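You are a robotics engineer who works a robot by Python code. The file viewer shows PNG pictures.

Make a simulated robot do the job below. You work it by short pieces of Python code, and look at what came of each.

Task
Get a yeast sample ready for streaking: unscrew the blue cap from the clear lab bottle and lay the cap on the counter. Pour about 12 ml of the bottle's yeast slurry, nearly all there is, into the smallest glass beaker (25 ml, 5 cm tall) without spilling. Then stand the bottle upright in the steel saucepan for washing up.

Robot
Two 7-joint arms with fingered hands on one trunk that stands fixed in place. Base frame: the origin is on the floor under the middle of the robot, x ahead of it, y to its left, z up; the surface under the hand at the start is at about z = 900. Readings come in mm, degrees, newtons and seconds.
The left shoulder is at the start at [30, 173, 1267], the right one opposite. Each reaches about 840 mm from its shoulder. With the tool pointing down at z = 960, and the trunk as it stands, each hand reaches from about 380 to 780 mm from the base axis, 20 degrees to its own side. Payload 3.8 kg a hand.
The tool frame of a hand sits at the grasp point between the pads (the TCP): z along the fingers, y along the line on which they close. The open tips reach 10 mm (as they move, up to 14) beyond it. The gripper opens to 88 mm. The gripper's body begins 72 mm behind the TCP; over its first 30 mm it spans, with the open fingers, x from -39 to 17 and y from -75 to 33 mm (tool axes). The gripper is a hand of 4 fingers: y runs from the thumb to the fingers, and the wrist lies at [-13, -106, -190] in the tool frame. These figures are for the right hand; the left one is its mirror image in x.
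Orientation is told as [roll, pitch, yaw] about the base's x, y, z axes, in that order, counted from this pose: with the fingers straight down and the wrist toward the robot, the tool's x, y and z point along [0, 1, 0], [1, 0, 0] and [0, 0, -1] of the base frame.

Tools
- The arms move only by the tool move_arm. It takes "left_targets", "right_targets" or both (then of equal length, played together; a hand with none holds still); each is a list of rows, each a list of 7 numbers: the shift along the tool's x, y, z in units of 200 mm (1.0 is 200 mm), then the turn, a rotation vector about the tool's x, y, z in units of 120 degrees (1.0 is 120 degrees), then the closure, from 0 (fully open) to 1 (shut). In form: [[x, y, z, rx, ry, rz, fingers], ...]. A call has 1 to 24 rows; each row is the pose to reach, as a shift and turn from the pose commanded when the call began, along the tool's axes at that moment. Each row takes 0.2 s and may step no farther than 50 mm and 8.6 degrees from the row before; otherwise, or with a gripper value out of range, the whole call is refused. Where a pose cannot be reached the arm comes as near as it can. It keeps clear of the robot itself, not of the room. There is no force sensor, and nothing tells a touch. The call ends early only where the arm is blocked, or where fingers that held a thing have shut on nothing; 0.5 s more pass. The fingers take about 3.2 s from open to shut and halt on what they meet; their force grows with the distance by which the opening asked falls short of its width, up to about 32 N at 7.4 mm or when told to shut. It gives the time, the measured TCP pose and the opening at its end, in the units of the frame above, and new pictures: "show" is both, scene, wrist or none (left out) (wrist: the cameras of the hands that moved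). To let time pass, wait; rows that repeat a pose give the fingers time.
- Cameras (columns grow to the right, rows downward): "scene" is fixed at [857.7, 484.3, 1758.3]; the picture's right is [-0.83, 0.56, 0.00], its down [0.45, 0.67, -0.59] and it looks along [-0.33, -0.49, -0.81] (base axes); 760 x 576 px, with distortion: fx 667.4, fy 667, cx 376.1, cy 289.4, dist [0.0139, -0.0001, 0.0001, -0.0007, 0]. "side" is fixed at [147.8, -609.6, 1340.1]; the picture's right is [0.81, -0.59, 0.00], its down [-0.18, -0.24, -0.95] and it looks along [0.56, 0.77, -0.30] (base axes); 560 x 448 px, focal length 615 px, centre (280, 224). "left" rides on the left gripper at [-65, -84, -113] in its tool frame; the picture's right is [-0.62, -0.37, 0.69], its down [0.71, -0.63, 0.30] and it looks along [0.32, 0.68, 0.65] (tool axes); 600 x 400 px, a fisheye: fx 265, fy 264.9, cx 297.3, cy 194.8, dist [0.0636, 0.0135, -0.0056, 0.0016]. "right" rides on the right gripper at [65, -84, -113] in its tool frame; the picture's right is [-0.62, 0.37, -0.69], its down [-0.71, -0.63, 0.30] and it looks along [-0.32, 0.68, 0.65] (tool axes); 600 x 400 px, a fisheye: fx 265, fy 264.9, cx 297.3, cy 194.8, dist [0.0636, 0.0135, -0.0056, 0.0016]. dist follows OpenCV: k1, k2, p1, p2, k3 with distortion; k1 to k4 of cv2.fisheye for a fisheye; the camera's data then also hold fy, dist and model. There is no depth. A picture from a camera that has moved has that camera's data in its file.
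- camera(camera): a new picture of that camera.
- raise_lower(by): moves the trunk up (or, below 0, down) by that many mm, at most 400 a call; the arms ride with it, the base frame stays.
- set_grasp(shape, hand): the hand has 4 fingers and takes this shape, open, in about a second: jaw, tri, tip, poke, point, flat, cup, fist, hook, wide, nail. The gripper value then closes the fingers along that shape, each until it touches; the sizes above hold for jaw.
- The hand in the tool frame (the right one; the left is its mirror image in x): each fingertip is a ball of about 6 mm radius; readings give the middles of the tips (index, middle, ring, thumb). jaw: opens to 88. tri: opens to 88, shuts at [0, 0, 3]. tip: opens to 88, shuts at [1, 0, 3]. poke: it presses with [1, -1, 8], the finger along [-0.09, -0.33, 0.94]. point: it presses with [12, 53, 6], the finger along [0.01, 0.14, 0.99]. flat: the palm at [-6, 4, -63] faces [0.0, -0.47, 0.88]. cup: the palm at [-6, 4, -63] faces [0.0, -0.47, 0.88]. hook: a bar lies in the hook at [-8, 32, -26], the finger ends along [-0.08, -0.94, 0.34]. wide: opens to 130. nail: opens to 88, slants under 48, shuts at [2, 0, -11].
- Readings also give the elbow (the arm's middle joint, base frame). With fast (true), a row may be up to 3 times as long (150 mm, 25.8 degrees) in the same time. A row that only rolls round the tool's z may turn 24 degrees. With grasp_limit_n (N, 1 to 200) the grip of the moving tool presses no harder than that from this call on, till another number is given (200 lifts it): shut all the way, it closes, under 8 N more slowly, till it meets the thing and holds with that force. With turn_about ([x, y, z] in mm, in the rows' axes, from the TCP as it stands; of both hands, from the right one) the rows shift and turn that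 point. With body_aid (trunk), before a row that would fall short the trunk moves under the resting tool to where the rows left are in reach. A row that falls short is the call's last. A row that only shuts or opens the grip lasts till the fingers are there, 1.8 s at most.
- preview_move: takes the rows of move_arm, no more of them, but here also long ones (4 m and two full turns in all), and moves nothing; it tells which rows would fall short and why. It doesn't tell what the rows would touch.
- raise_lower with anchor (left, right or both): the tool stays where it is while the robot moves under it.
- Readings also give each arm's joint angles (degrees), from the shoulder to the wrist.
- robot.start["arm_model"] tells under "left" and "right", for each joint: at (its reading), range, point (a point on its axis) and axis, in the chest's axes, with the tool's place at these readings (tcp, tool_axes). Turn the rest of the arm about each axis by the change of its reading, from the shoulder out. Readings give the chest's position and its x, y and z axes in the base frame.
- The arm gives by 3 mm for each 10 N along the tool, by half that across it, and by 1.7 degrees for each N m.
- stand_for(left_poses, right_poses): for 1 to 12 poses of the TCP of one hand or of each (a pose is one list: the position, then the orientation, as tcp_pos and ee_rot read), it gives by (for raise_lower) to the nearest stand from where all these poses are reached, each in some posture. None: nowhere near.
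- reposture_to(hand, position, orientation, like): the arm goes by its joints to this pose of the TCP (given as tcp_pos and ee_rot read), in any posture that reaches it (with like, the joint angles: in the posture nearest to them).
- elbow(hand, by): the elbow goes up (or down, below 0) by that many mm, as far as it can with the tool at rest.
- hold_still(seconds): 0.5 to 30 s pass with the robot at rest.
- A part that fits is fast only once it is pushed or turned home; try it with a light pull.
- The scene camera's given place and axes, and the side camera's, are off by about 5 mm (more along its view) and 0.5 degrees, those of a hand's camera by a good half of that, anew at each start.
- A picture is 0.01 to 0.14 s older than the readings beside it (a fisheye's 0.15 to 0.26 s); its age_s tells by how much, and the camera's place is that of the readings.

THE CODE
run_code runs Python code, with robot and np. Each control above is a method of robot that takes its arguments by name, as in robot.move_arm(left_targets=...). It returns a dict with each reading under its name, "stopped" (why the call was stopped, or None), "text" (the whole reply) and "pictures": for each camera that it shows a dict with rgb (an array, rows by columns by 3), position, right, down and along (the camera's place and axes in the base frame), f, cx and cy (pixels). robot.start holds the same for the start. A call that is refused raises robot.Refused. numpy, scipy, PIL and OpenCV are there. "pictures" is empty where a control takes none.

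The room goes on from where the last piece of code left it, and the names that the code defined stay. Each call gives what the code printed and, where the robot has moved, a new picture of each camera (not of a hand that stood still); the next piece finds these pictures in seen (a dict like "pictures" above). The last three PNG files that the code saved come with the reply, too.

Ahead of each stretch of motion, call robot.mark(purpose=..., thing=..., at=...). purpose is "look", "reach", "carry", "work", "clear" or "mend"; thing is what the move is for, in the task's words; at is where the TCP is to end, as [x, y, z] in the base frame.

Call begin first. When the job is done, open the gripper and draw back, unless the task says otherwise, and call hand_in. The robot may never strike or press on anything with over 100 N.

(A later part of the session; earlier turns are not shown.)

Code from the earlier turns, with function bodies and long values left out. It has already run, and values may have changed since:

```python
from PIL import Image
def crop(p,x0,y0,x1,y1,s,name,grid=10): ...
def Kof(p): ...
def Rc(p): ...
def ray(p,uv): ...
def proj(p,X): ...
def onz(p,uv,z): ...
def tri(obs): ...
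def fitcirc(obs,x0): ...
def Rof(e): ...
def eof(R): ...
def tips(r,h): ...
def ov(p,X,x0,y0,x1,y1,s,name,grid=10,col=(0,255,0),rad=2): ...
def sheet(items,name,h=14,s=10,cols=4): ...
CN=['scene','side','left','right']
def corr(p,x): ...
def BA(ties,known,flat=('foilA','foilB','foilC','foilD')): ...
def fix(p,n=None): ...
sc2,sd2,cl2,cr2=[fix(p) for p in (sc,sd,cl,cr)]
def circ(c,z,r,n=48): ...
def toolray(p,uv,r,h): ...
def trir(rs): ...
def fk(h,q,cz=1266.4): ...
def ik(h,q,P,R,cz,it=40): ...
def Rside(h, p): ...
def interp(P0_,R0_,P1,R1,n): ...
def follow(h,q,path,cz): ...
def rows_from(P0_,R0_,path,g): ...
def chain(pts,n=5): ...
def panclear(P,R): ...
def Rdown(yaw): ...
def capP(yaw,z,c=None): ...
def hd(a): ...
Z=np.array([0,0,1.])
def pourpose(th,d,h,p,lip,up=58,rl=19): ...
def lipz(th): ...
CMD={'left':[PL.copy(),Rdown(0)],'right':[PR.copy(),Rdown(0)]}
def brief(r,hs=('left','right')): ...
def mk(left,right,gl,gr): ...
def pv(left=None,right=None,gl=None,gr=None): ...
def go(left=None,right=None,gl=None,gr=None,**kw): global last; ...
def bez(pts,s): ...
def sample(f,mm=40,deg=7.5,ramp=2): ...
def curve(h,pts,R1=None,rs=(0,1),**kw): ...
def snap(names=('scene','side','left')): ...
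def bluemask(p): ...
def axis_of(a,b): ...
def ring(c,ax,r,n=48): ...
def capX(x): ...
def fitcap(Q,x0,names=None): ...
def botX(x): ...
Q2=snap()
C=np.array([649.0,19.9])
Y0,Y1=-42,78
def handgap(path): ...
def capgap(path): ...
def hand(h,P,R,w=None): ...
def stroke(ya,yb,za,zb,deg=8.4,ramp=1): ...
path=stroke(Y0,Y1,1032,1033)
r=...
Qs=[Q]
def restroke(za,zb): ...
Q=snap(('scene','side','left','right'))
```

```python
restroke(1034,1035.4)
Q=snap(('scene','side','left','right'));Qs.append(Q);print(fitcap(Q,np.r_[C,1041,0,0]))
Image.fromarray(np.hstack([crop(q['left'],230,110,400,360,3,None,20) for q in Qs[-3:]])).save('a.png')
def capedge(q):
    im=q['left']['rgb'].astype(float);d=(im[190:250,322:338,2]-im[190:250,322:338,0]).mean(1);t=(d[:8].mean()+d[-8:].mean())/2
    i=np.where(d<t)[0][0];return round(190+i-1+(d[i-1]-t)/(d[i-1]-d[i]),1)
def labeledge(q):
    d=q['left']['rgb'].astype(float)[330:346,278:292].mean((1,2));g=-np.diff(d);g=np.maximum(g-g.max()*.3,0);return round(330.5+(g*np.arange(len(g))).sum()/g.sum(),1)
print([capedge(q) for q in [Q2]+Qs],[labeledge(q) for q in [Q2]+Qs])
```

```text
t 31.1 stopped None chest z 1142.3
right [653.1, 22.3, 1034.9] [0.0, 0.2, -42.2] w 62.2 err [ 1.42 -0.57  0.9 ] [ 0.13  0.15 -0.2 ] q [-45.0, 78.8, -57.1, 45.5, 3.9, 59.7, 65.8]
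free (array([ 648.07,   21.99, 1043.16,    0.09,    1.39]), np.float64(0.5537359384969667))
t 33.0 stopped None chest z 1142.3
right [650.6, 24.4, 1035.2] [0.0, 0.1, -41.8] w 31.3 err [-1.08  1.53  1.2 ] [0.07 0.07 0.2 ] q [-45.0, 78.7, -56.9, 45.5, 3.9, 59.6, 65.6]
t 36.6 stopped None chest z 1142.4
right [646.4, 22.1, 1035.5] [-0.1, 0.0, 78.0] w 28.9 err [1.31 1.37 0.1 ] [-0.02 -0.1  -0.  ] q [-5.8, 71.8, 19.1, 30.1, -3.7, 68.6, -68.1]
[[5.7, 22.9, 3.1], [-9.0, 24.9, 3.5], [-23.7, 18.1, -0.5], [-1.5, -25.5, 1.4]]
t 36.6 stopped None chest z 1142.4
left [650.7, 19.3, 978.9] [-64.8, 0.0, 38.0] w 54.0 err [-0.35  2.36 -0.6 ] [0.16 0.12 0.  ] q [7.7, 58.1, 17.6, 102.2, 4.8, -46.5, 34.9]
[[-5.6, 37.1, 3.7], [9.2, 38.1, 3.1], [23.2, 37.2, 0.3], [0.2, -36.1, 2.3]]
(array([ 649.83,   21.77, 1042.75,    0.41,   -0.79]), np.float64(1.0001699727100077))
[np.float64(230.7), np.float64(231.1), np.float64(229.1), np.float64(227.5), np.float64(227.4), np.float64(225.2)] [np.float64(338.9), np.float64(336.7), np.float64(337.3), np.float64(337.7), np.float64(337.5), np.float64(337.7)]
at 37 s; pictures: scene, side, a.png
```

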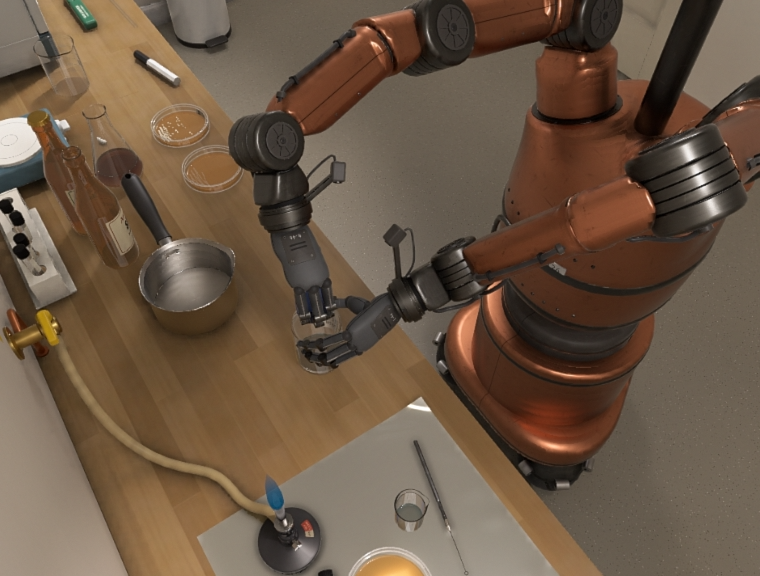

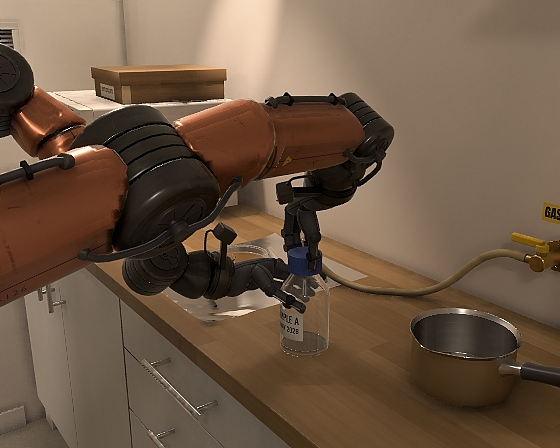

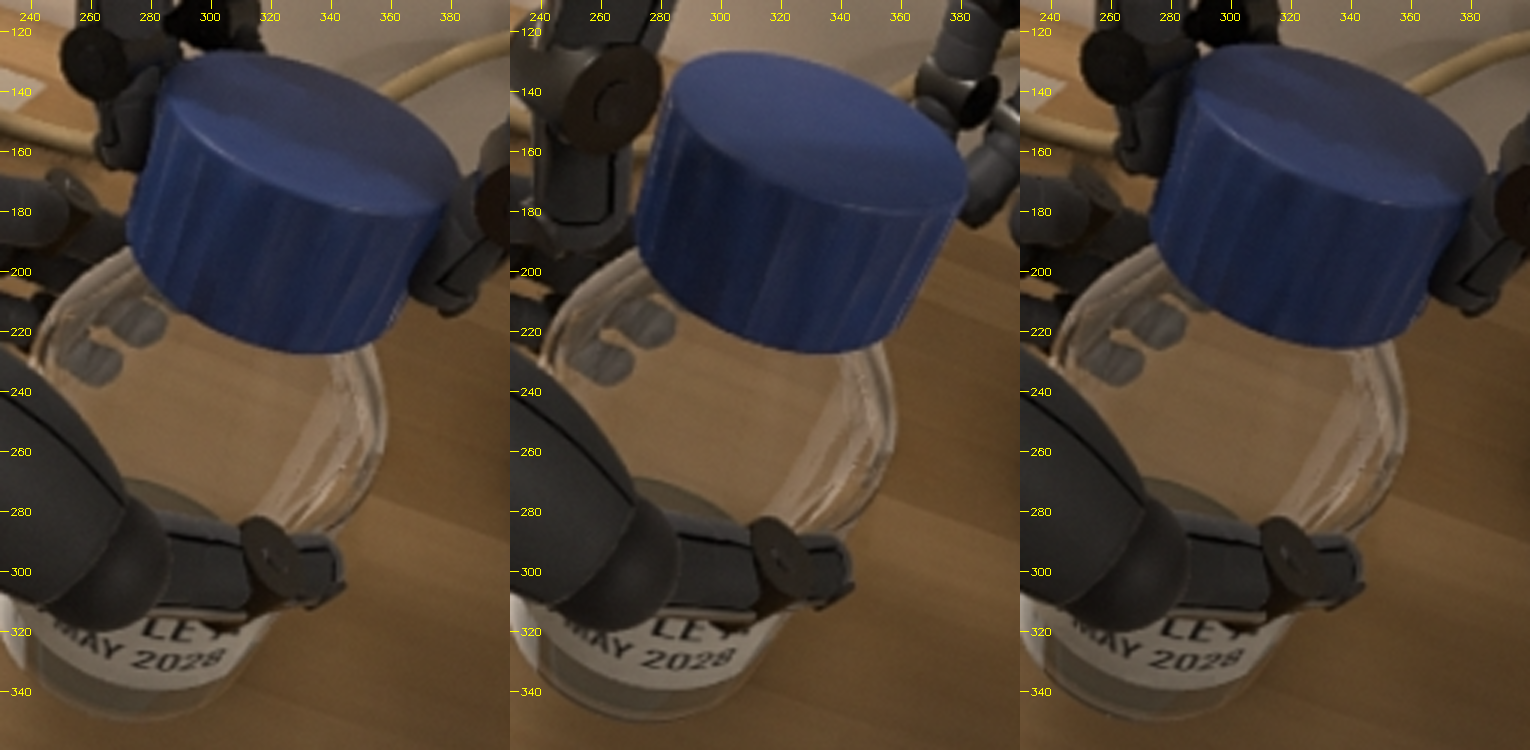

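```python
r=go(right=[(capP(Y1,1037.4,C),Rdown(Y1)),(capP(Y1,1039.4,C),Rdown(Y1))]);brief(r,['left'])
Q=snap(('scene','side','left','right'));Qs.append(Q)
print([capedge(q) for q in Qs[-3:]],[labeledge(q) for q in Qs[-3:]])
Image.fromarray(np.hstack([crop(q['left'],220,100,410,360,4,None,20) for q in Qs[-2:]])).save('a.png')
```

```text
t 37.3 stopped None chest z 1142.3
right [646.0, 21.0, 1037.2] [0.0, 0.1, 78.1] w 28.8 err [ 0.91  0.27 -2.2 ] [-0.1   0.02  0.1 ] q [-6.0, 72.1, 19.0, 28.9, -3.8, 69.6, -68.0]
t 37.3 stopped None chest z 1142.3
left [650.1, 18.4, 981.1] [-64.9, -0.2, 38.0] w 54.0 err [-0.95  1.46  1.6 ] [ 0.2 -0.1  0. ] q [7.7, 58.0, 17.6, 102.3, 4.7, -46.7, 34.8]
[np.float64(227.4), np.float64(225.2), np.float64(224.9)] [np.float64(337.5), np.float64(337.7), np.float64(337.5)]
at 37 s; pictures: scene, side, a.png
```

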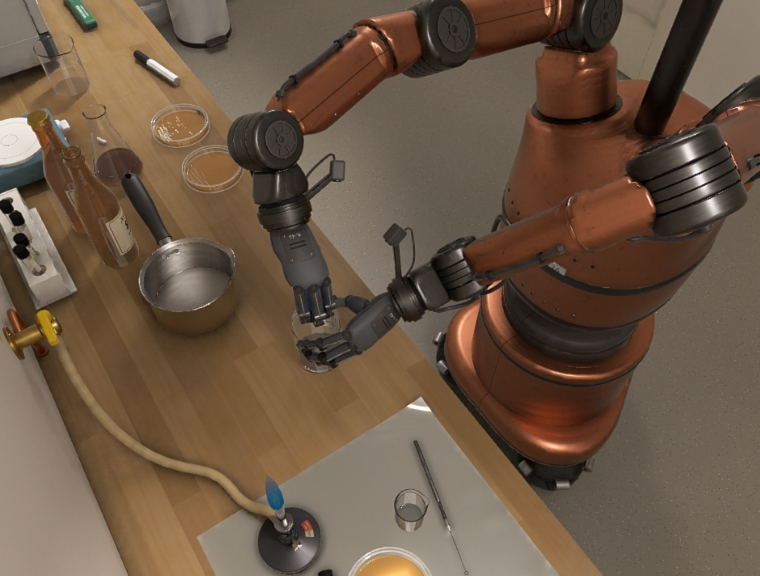

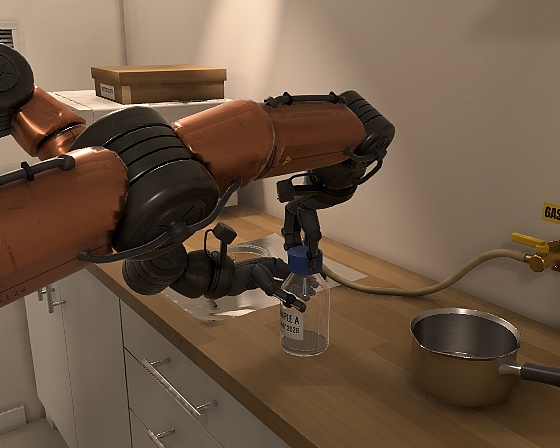

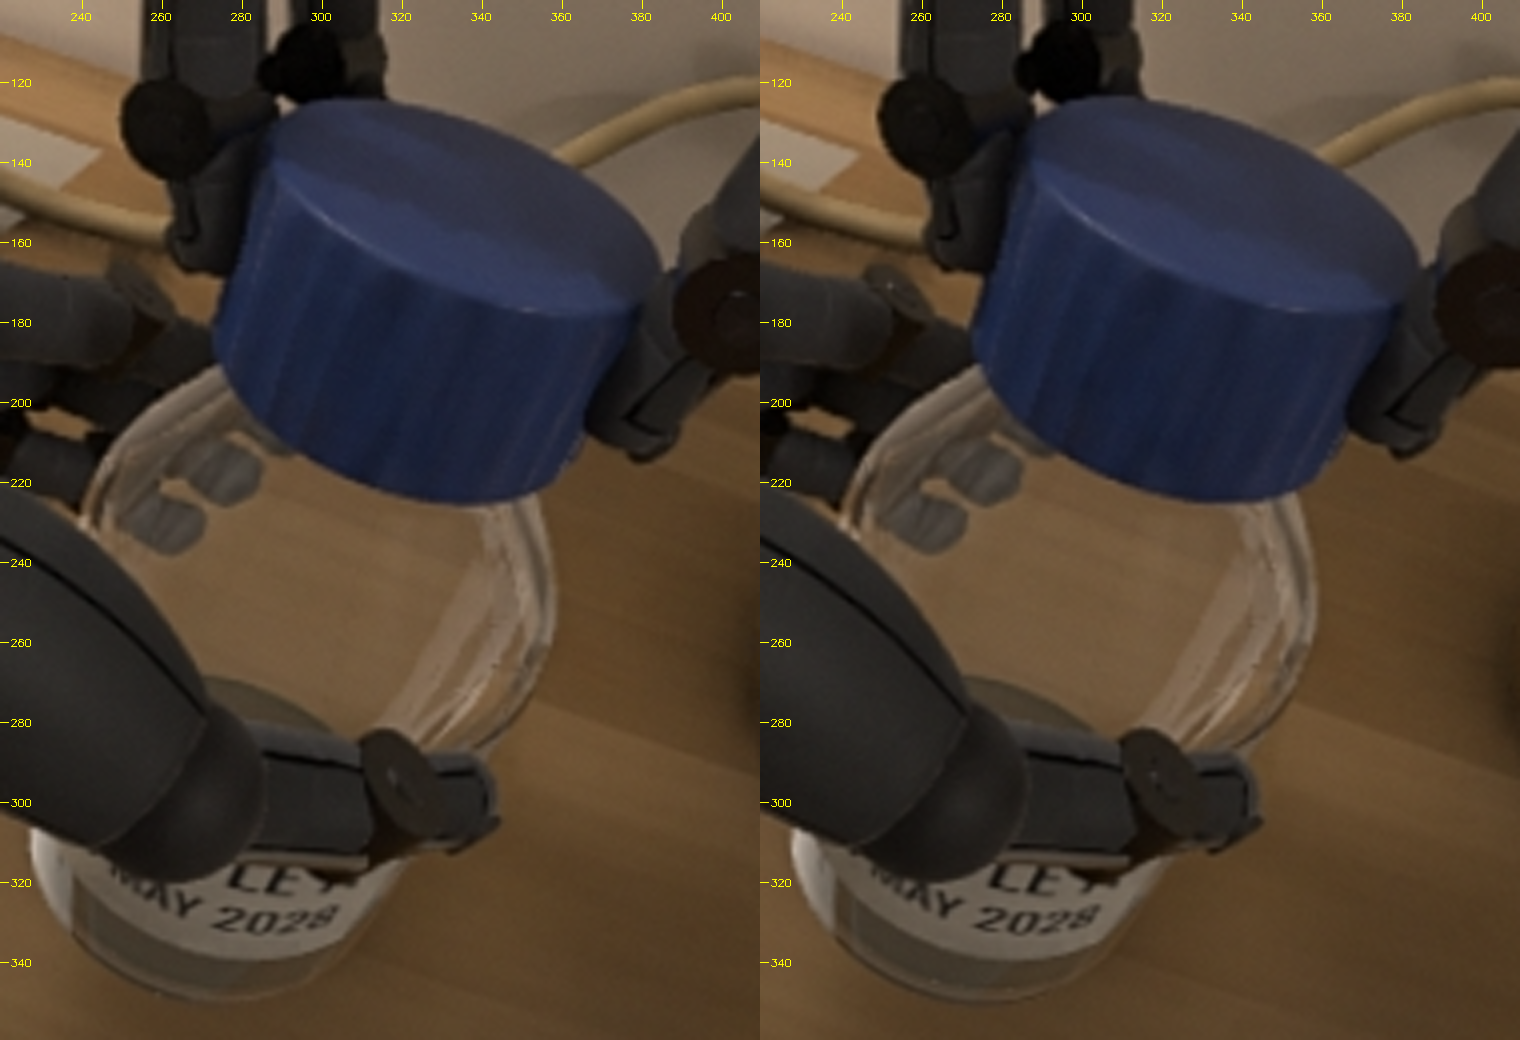

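```python
def restroke(za,zb):
    back=stroke(Y1,Y0,za,za,deg=8.5,ramp=0)
    p0=(capP(Y1,za,C),Rdown(Y1))
    r=go(right=[p0,p0]+back,gr=[1]+[0.28]*(len(back)+1))
    if r['stopped']: return
    Qo=snap(('scene','side','left','right'));Qs.append(Qo)
    path=stroke(Y0,Y1,za,zb)
    path=[(P+Z*d,R) for (P,R),d in zip(path,np.r_[np.zeros(len(path)-4),1,2,3,3.6])]
    r=go(right=[tuple(CMD['right'])],gr=1)
    if r['stopped']: return
    r=go(right=path);brief(r,['left'])
    Q=snap(('scene','side','left','right'));Qs.append(Q)
    print([capedge(q) for q in Qs[-3:]],[labeledge(q) for q in Qs[-3:]])
    Image.fromarray(np.hstack([crop(q['left'],220,100,410,360,4,None,20) for q in Qs[-2:]])).save('a.png')
restroke(1035.2,1036.4)
```

```text
t 41.7 stopped None chest z 1142.8
right [652.4, 24.2, 1033.8] [0.0, 0.0, -42.1] w 63.0 err [ 0.72  1.33 -1.4 ] [ 0.   0.  -0.1] q [-45.2, 79.1, -57.7, 45.3, 4.5, 59.8, 65.6]
t 43.4 stopped None chest z 1142.8
right [652.0, 24.4, 1034.5] [0.0, 0.0, -41.9] w 32.4 err [ 0.32  1.53 -0.7 ] [0.  0.  0.1] q [-45.1, 79.1, -57.6, 45.1, 4.5, 60.0, 65.6]
t 47.1 stopped None chest z 1142.8
right [644.7, 21.1, 1041.5] [0.1, -0.1, 77.9] w 29.4 err [-0.39  0.37  1.5 ] [ 0.12  0.08 -0.1 ] q [-6.1, 71.6, 18.2, 29.5, -2.7, 69.4, -68.0]
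t 47.1 stopped None chest z 1142.8
left [650.2, 19.2, 979.2] [-64.9, 0.1, 38.0] w 54.0 err [-0.85  2.26 -0.3 ] [ 0.02  0.14 -0.  ] q [7.7, 58.2, 17.6, 102.1, 4.7, -46.5, 34.9]
[np.float64(224.9), np.float64(224.7), np.float64(215.2)] [np.float64(337.5), np.float64(339.3), np.float64(338.4)]
at 47 s; pictures: scene, right, side, a.png
```

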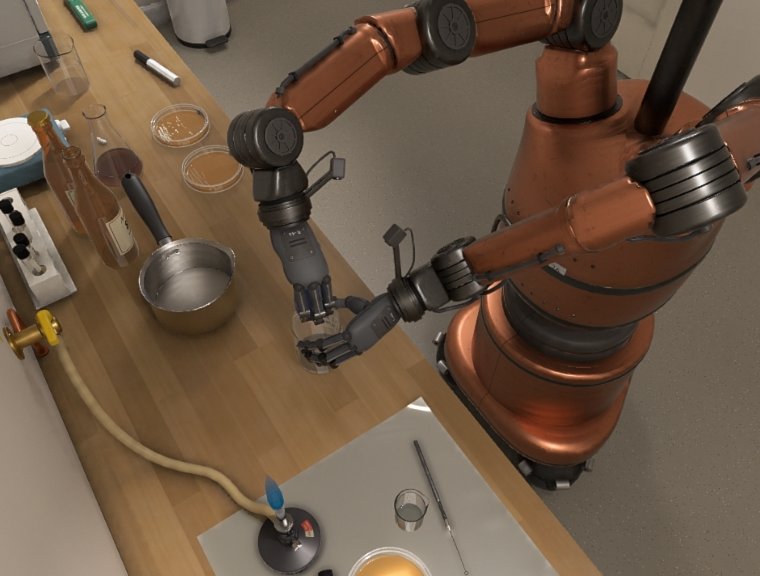

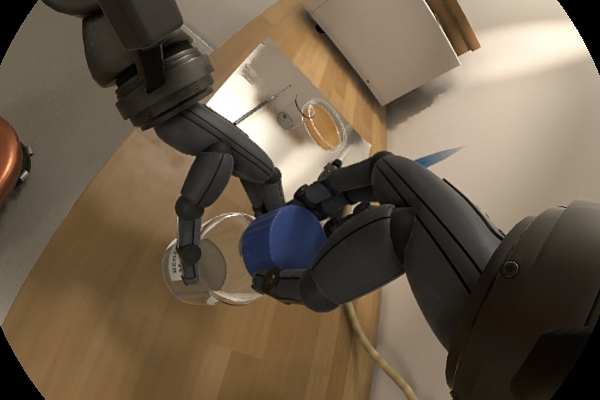

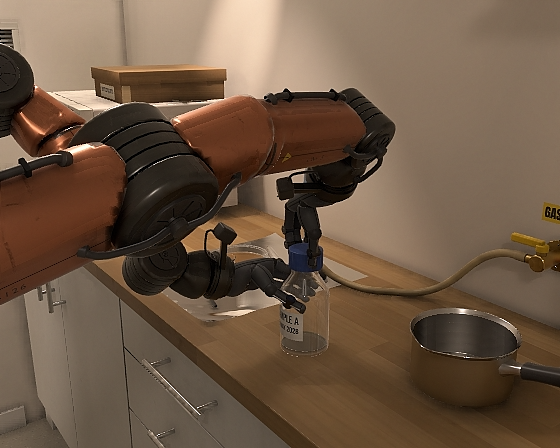

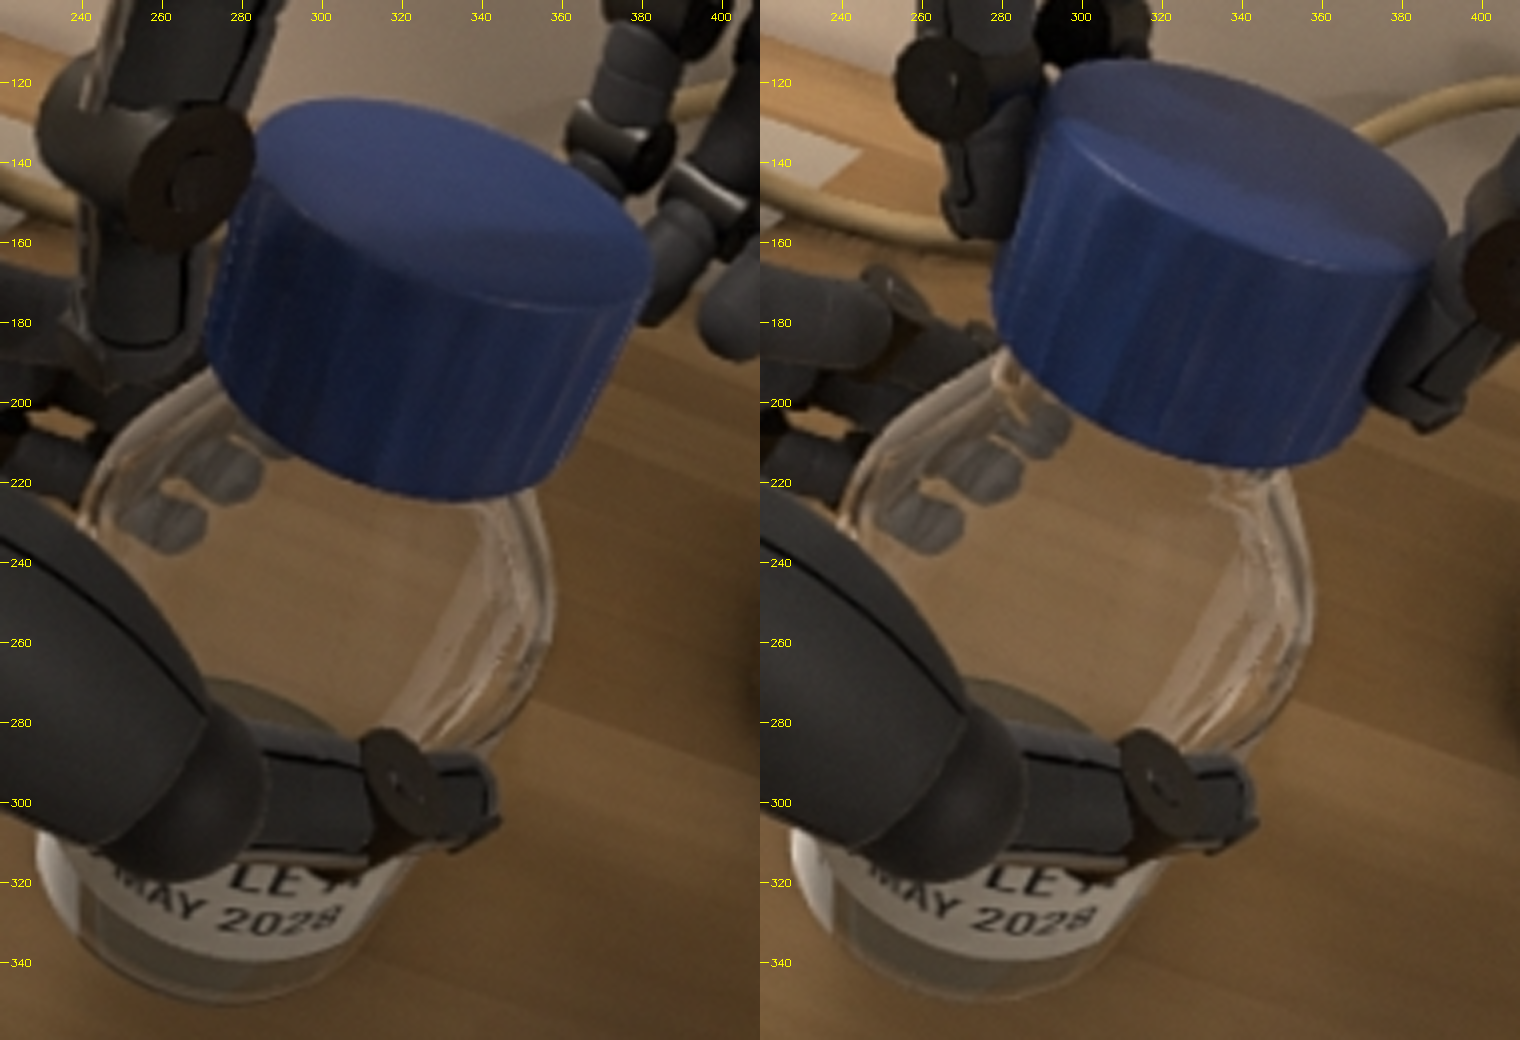

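```python
CP=np.array([608.,-135.]);YC=55
E=capP(YC,917.2,CP);P,R=CMD['right']
def multi(segs,Rf):
    def f(s):
        k=min(int(s*len(segs)),len(segs)-1);return bez(segs[k],s*len(segs)-k),Rf(s)
    return f
top=P+Z*24;ab=E+Z*45
f=multi([[P,top],[top,top+Z*35,np.r_[E[:2],1120],ab],[ab,E+Z*5]],lambda s:Rdown(np.interp(s,[0,.36,.66,1],[Y1,Y1,YC,YC])))
path=sample(f,mm=34,ramp=3)+[(E,Rdown(YC))]
print(np.array([p for p,_ in path]),handgap(path))
if min(handgap(path))>5 and pv(right=path):
    robot.mark(purpose='carry',thing='blue cap',at=E.tolist())
    r=go(right=path);brief(r,['left'])
    Q=snap(('scene','side','left','right'));print(fitcap(Q,np.r_[CP,926,0,0]))
    crop(Q['left'],215,110,400,360,5,'a.png',10);
```

```text
[[ 645.09   20.73 1047.82]
 [ 645.09   20.73 1063.45]
 [ 641.54    7.24 1080.77]
 [ 633.88  -21.87 1088.49]
 [ 625.97  -51.94 1086.38]
 [ 618.55  -80.16 1075.45]
 [ 612.37 -103.65 1055.98]
 [ 608.04 -120.08 1029.88]
 [ 605.62 -129.28 1000.17]
 [ 604.75 -132.6   969.13]
 [ 604.72 -132.71  945.65]
 [ 604.72 -132.71  930.02]
 [ 604.72 -132.71  922.2 ]
 [ 604.72 -132.71  917.2 ]] [20, 33, 54, 75, 85, 87, 84, 79, 77, 75, 73, 74, 76, 77]
every row is in reach
t 50.3 stopped None chest z 1142.8
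right [607.0, -134.2, 918.7] [-0.1, -0.1, 55.1] w 28.9 err [ 2.28 -1.49  1.5 ] [ 0.02 -0.14  0.1 ] q [16.7, 55.7, 16.7, 77.2, 0.7, 29.7, -68.7]
t 50.3 stopped None chest z 1142.8
left [650.3, 20.1, 979.3] [-64.9, 0.1, 38.0] w 53.3 err [-0.75  3.16 -0.2 ] [ 0.02  0.14 -0.  ] q [7.8, 58.1, 17.6, 102.2, 4.6, -46.4, 35.0]
(array([ 608.85, -137.11,  929.11,   -4.27,   -0.93]), np.float64(2.1806714139917625))
at 50 s; pictures: scene, right, side, a.png
```

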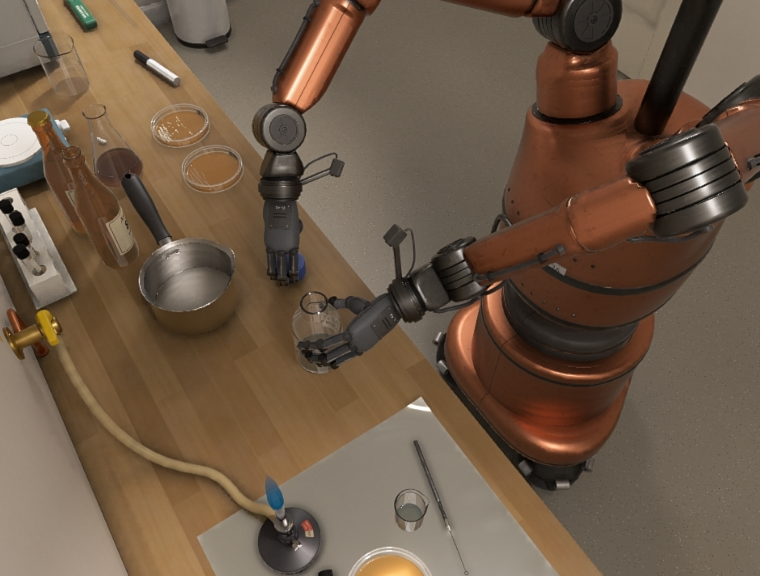

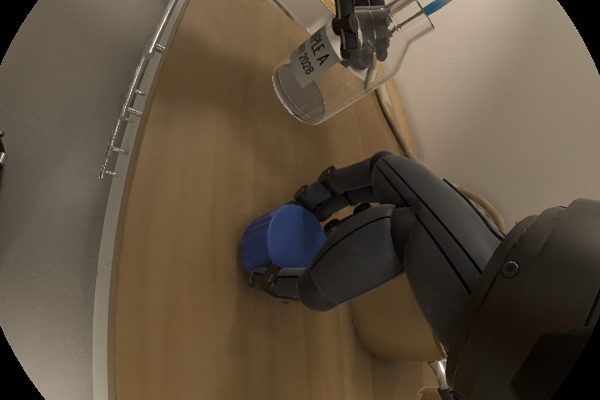

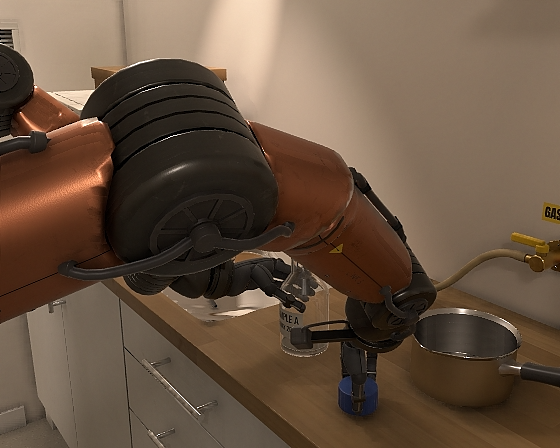

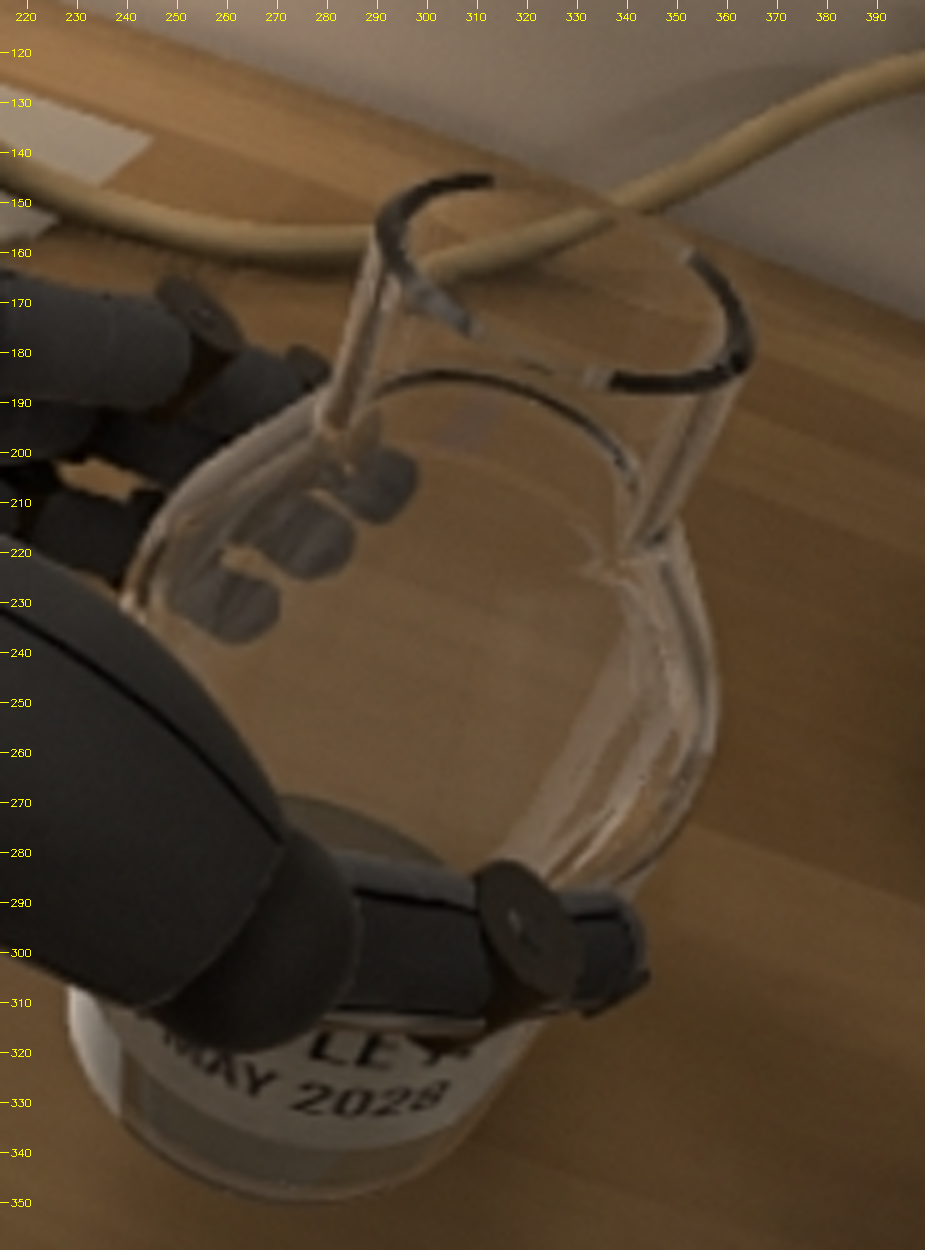

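```python
Q3=Q;r3=last
def avg(n,k=8):
    ps=[robot.camera(camera=n)['pictures'][n] for i in range(k)];p=dict(ps[0]);p['rgb']=np.mean([q['rgb'] for q in ps],0).round().astype(np.uint8);return fix(p,n)
Q3['right']=avg('right')
crop(Q3['right'],260,0,450,135,7,'a.png');
X=np.r_[circ([610,-136.5],900.5,23.4),circ([610,-136.5],925.5,23.4)]
a=ov(Q3['side'],X,325,365,395,425,9,None,rad=1);b=ov(Q3['scene'],X,255,240,325,300,9,None,rad=1);Image.fromarray(np.hstack([a,b])).save('b.png')
ov(Q3['left'],X,400,280,600,400,5,'c.png',rad=1)
print(fitcap(Q3,np.r_[CP,926,0,0],['right']),fitcap(Q3,np.r_[CP,926,0,0],['right','side']))
```

```text
(array([ 607.23, -137.85,  933.  ,   -0.17,    2.22]), np.float64(0.8140623716420422)) (array([ 608.48, -137.12,  930.04,   -3.74,    0.48]), np.float64(0.9784021128579194))
at 50 s; pictures: a.png, b.png, c.png
```

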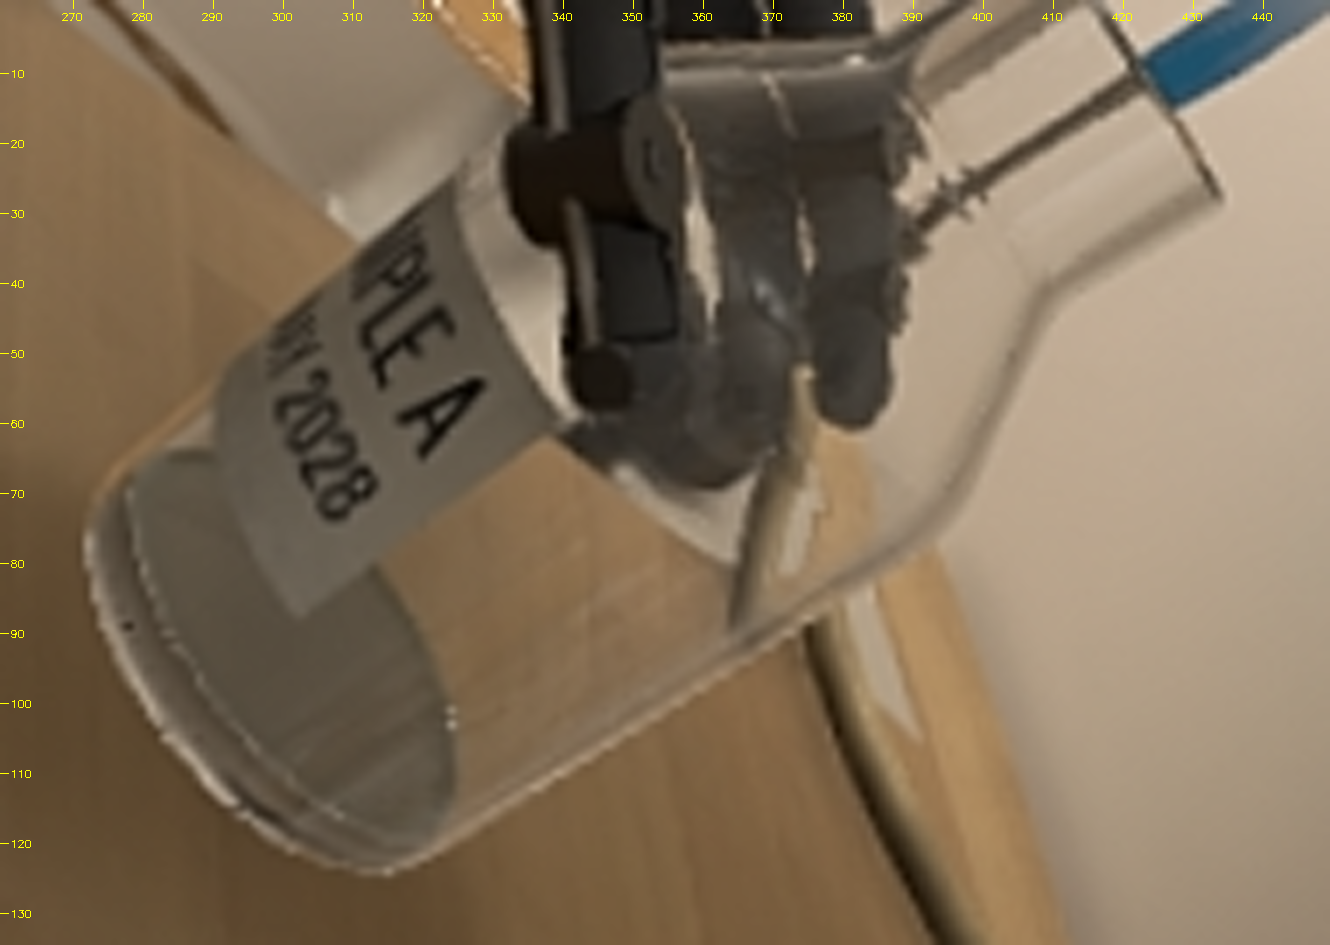

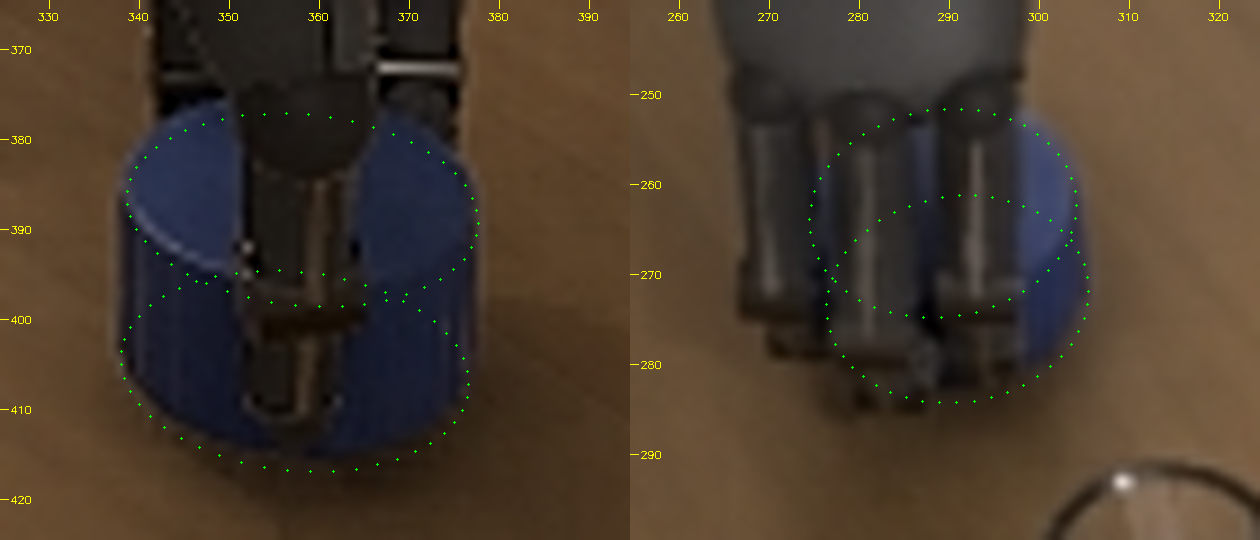

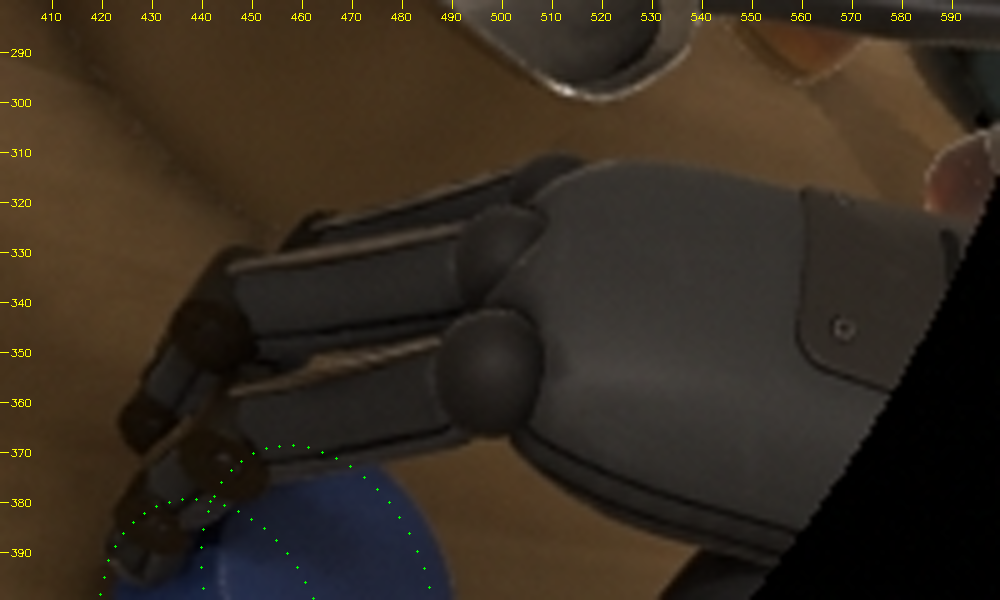

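```python
E=capP(YC,914,CP)
robot.mark(purpose='carry',thing='blue cap',at=E.tolist())
r=go(right=[(E,Rdown(YC))])
PK=np.array([520.,-280,1170])
robot.mark(purpose='clear',thing='blue cap',at=PK.tolist())
path=[(E,Rdown(YC))]+curve('right',[E+Z*90,E+Z*150,PK],Rdown(20),rs=(.25,1),mm=42,ramp=2)
print(handgap(path))
if pv(right=path): r=go(right=path,gr=np.r_[0.25,np.maximum(0,np.linspace(0.2,-0.2,len(path)-1))])
```

```text
t 50.7 stopped None chest z 1142.8
right [606.0, -133.3, 915.8] [-0.1, -0.1, 55.1] w 28.9 err [ 1.28 -0.59  1.8 ] [ 0.02 -0.14  0.1 ] q [16.8, 56.1, 16.8, 77.0, 0.6, 29.5, -68.9]
[78, 75, 75, 85, 110, 147, 177, 204, 235, 258, 269]
every row is in reach
t 54.1 stopped None chest z 1142.8
right [519.8, -280.3, 1170.1] [-0.1, 0.2, 20.0] w 79.6 err [-0.2 -0.3  0.1] [-0.16  0.15  0.  ] q [10.6, 12.7, 0.7, 93.6, 1.2, 39.1, -36.8]
at 54 s; pictures: scene, right, side
```

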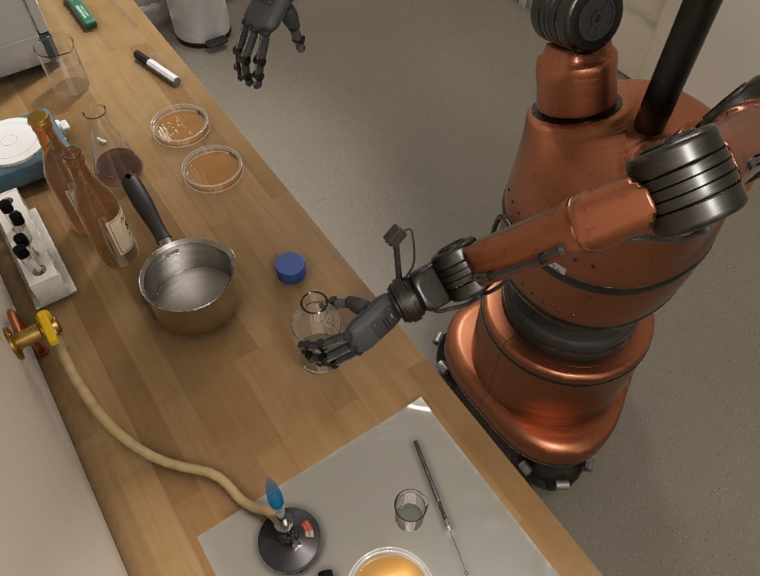

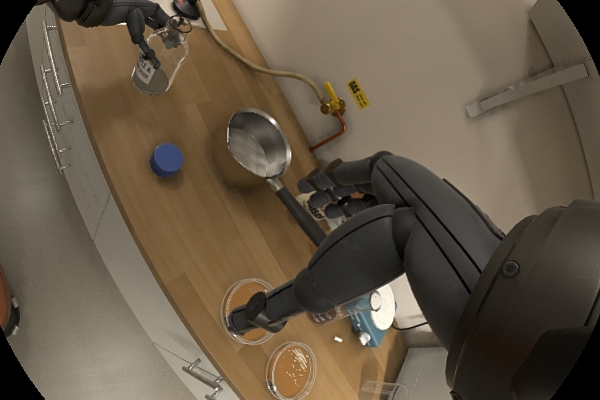

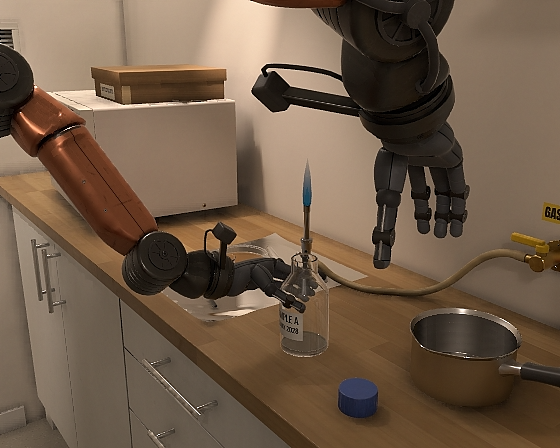

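```python
Q4={n:avg(n,4) for n in CN};r4=last;brief(last,['left'])
lip_l=[(289.3,157),(294,148.5),(303,144.5),(312,144),(353,159),(362,168),(365.3,178),(361,186),(350,188.5),(338,188)]
print(fitcirc([(Q4['left'],lip_l),(Q4['scene'],[(300,303),(328,303),(314,291),(313,315)])],[649,20,1036,18]))
def prof(p,uv,c):
    o,d=ray(p,uv);t=np.dot(np.array(c)-o[:2],d[:2])/np.dot(d[:2],d[:2]);X=o+t*d;return np.hypot(*(X[:2]-c)).round(1),X[2].round(1)
for uv in [(434.5,28),(422,36),(411,42.5),(406,52),(401,64),(397.5,72),(393,77.5),(380,86),(360,98),(340,110),(322,121)]: print(uv,prof(Q3['right'],uv,[648.8,20.8]))
print('liquid top',fitcirc([(Q3['right'],[(277.5,72),(280,84),(290,98),(300,110),(310,118),(322,118),(325,108),(322,94),(315,82),(288,64)]),(sd2,[(281.5,341),(326.5,343),(305,351.5),(307,330.5)])],[649,20,908,32]))
X=np.r_[circ([648.8,20.8],1036,18.2)]
a=ov(Q4['scene'],X,285,280,345,340,10,None,rad=1);b=ov(Q4['side'],X,275,240,335,300,10,None,rad=1);Image.fromarray(np.hstack([a,b])).save('b.png')
ov(Q4['left'],X,270,130,380,230,9,'a.png',rad=1)
ov(Q3['right'],np.r_[circ([648.8,20.8],908,32),circ([648.8,20.8],900.5,32)],260,50,345,130,13,'c.png',rad=1);
```

```text
t 54.1 stopped None chest z 1142.8
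left [650.1, 19.8, 979.3] [-64.9, 0.1, 38.0] w 53.3 err [-0.95  2.86 -0.2 ] [ 0.02  0.14 -0.  ] q [7.8, 58.1, 17.6, 102.2, 4.5, -46.4, 35.0]
(array([ 648.42,   21.67, 1035.35,   18.72]), np.float64(0.3401870638724853))
(434.5, 28) (np.float64(17.6), np.float64(1036.3))
(422, 36) (np.float64(18.1), np.float64(1024.6))
(411, 42.5) (np.float64(18.1), np.float64(1014.3))
(406, 52) (np.float64(22.6), np.float64(1006.9))
(401, 64) (np.float64(28.9), np.float64(998.3))
(397.5, 72) (np.float64(33.2), np.float64(992.4))
(393, 77.5) (np.float64(35.3), np.float64(986.7))
(380, 86) (np.float64(36.0), np.float64(973.2))
(360, 98) (np.float64(36.2), np.float64(951.7))
(340, 110) (np.float64(36.2), np.float64(928.7))
(322, 121) (np.float64(36.2), np.float64(906.0))
liquid top (array([650.44,  21.34, 906.55,  32.22]), np.float64(1.1787784601435685))
at 61 s; pictures: b.png, a.png, c.png
```

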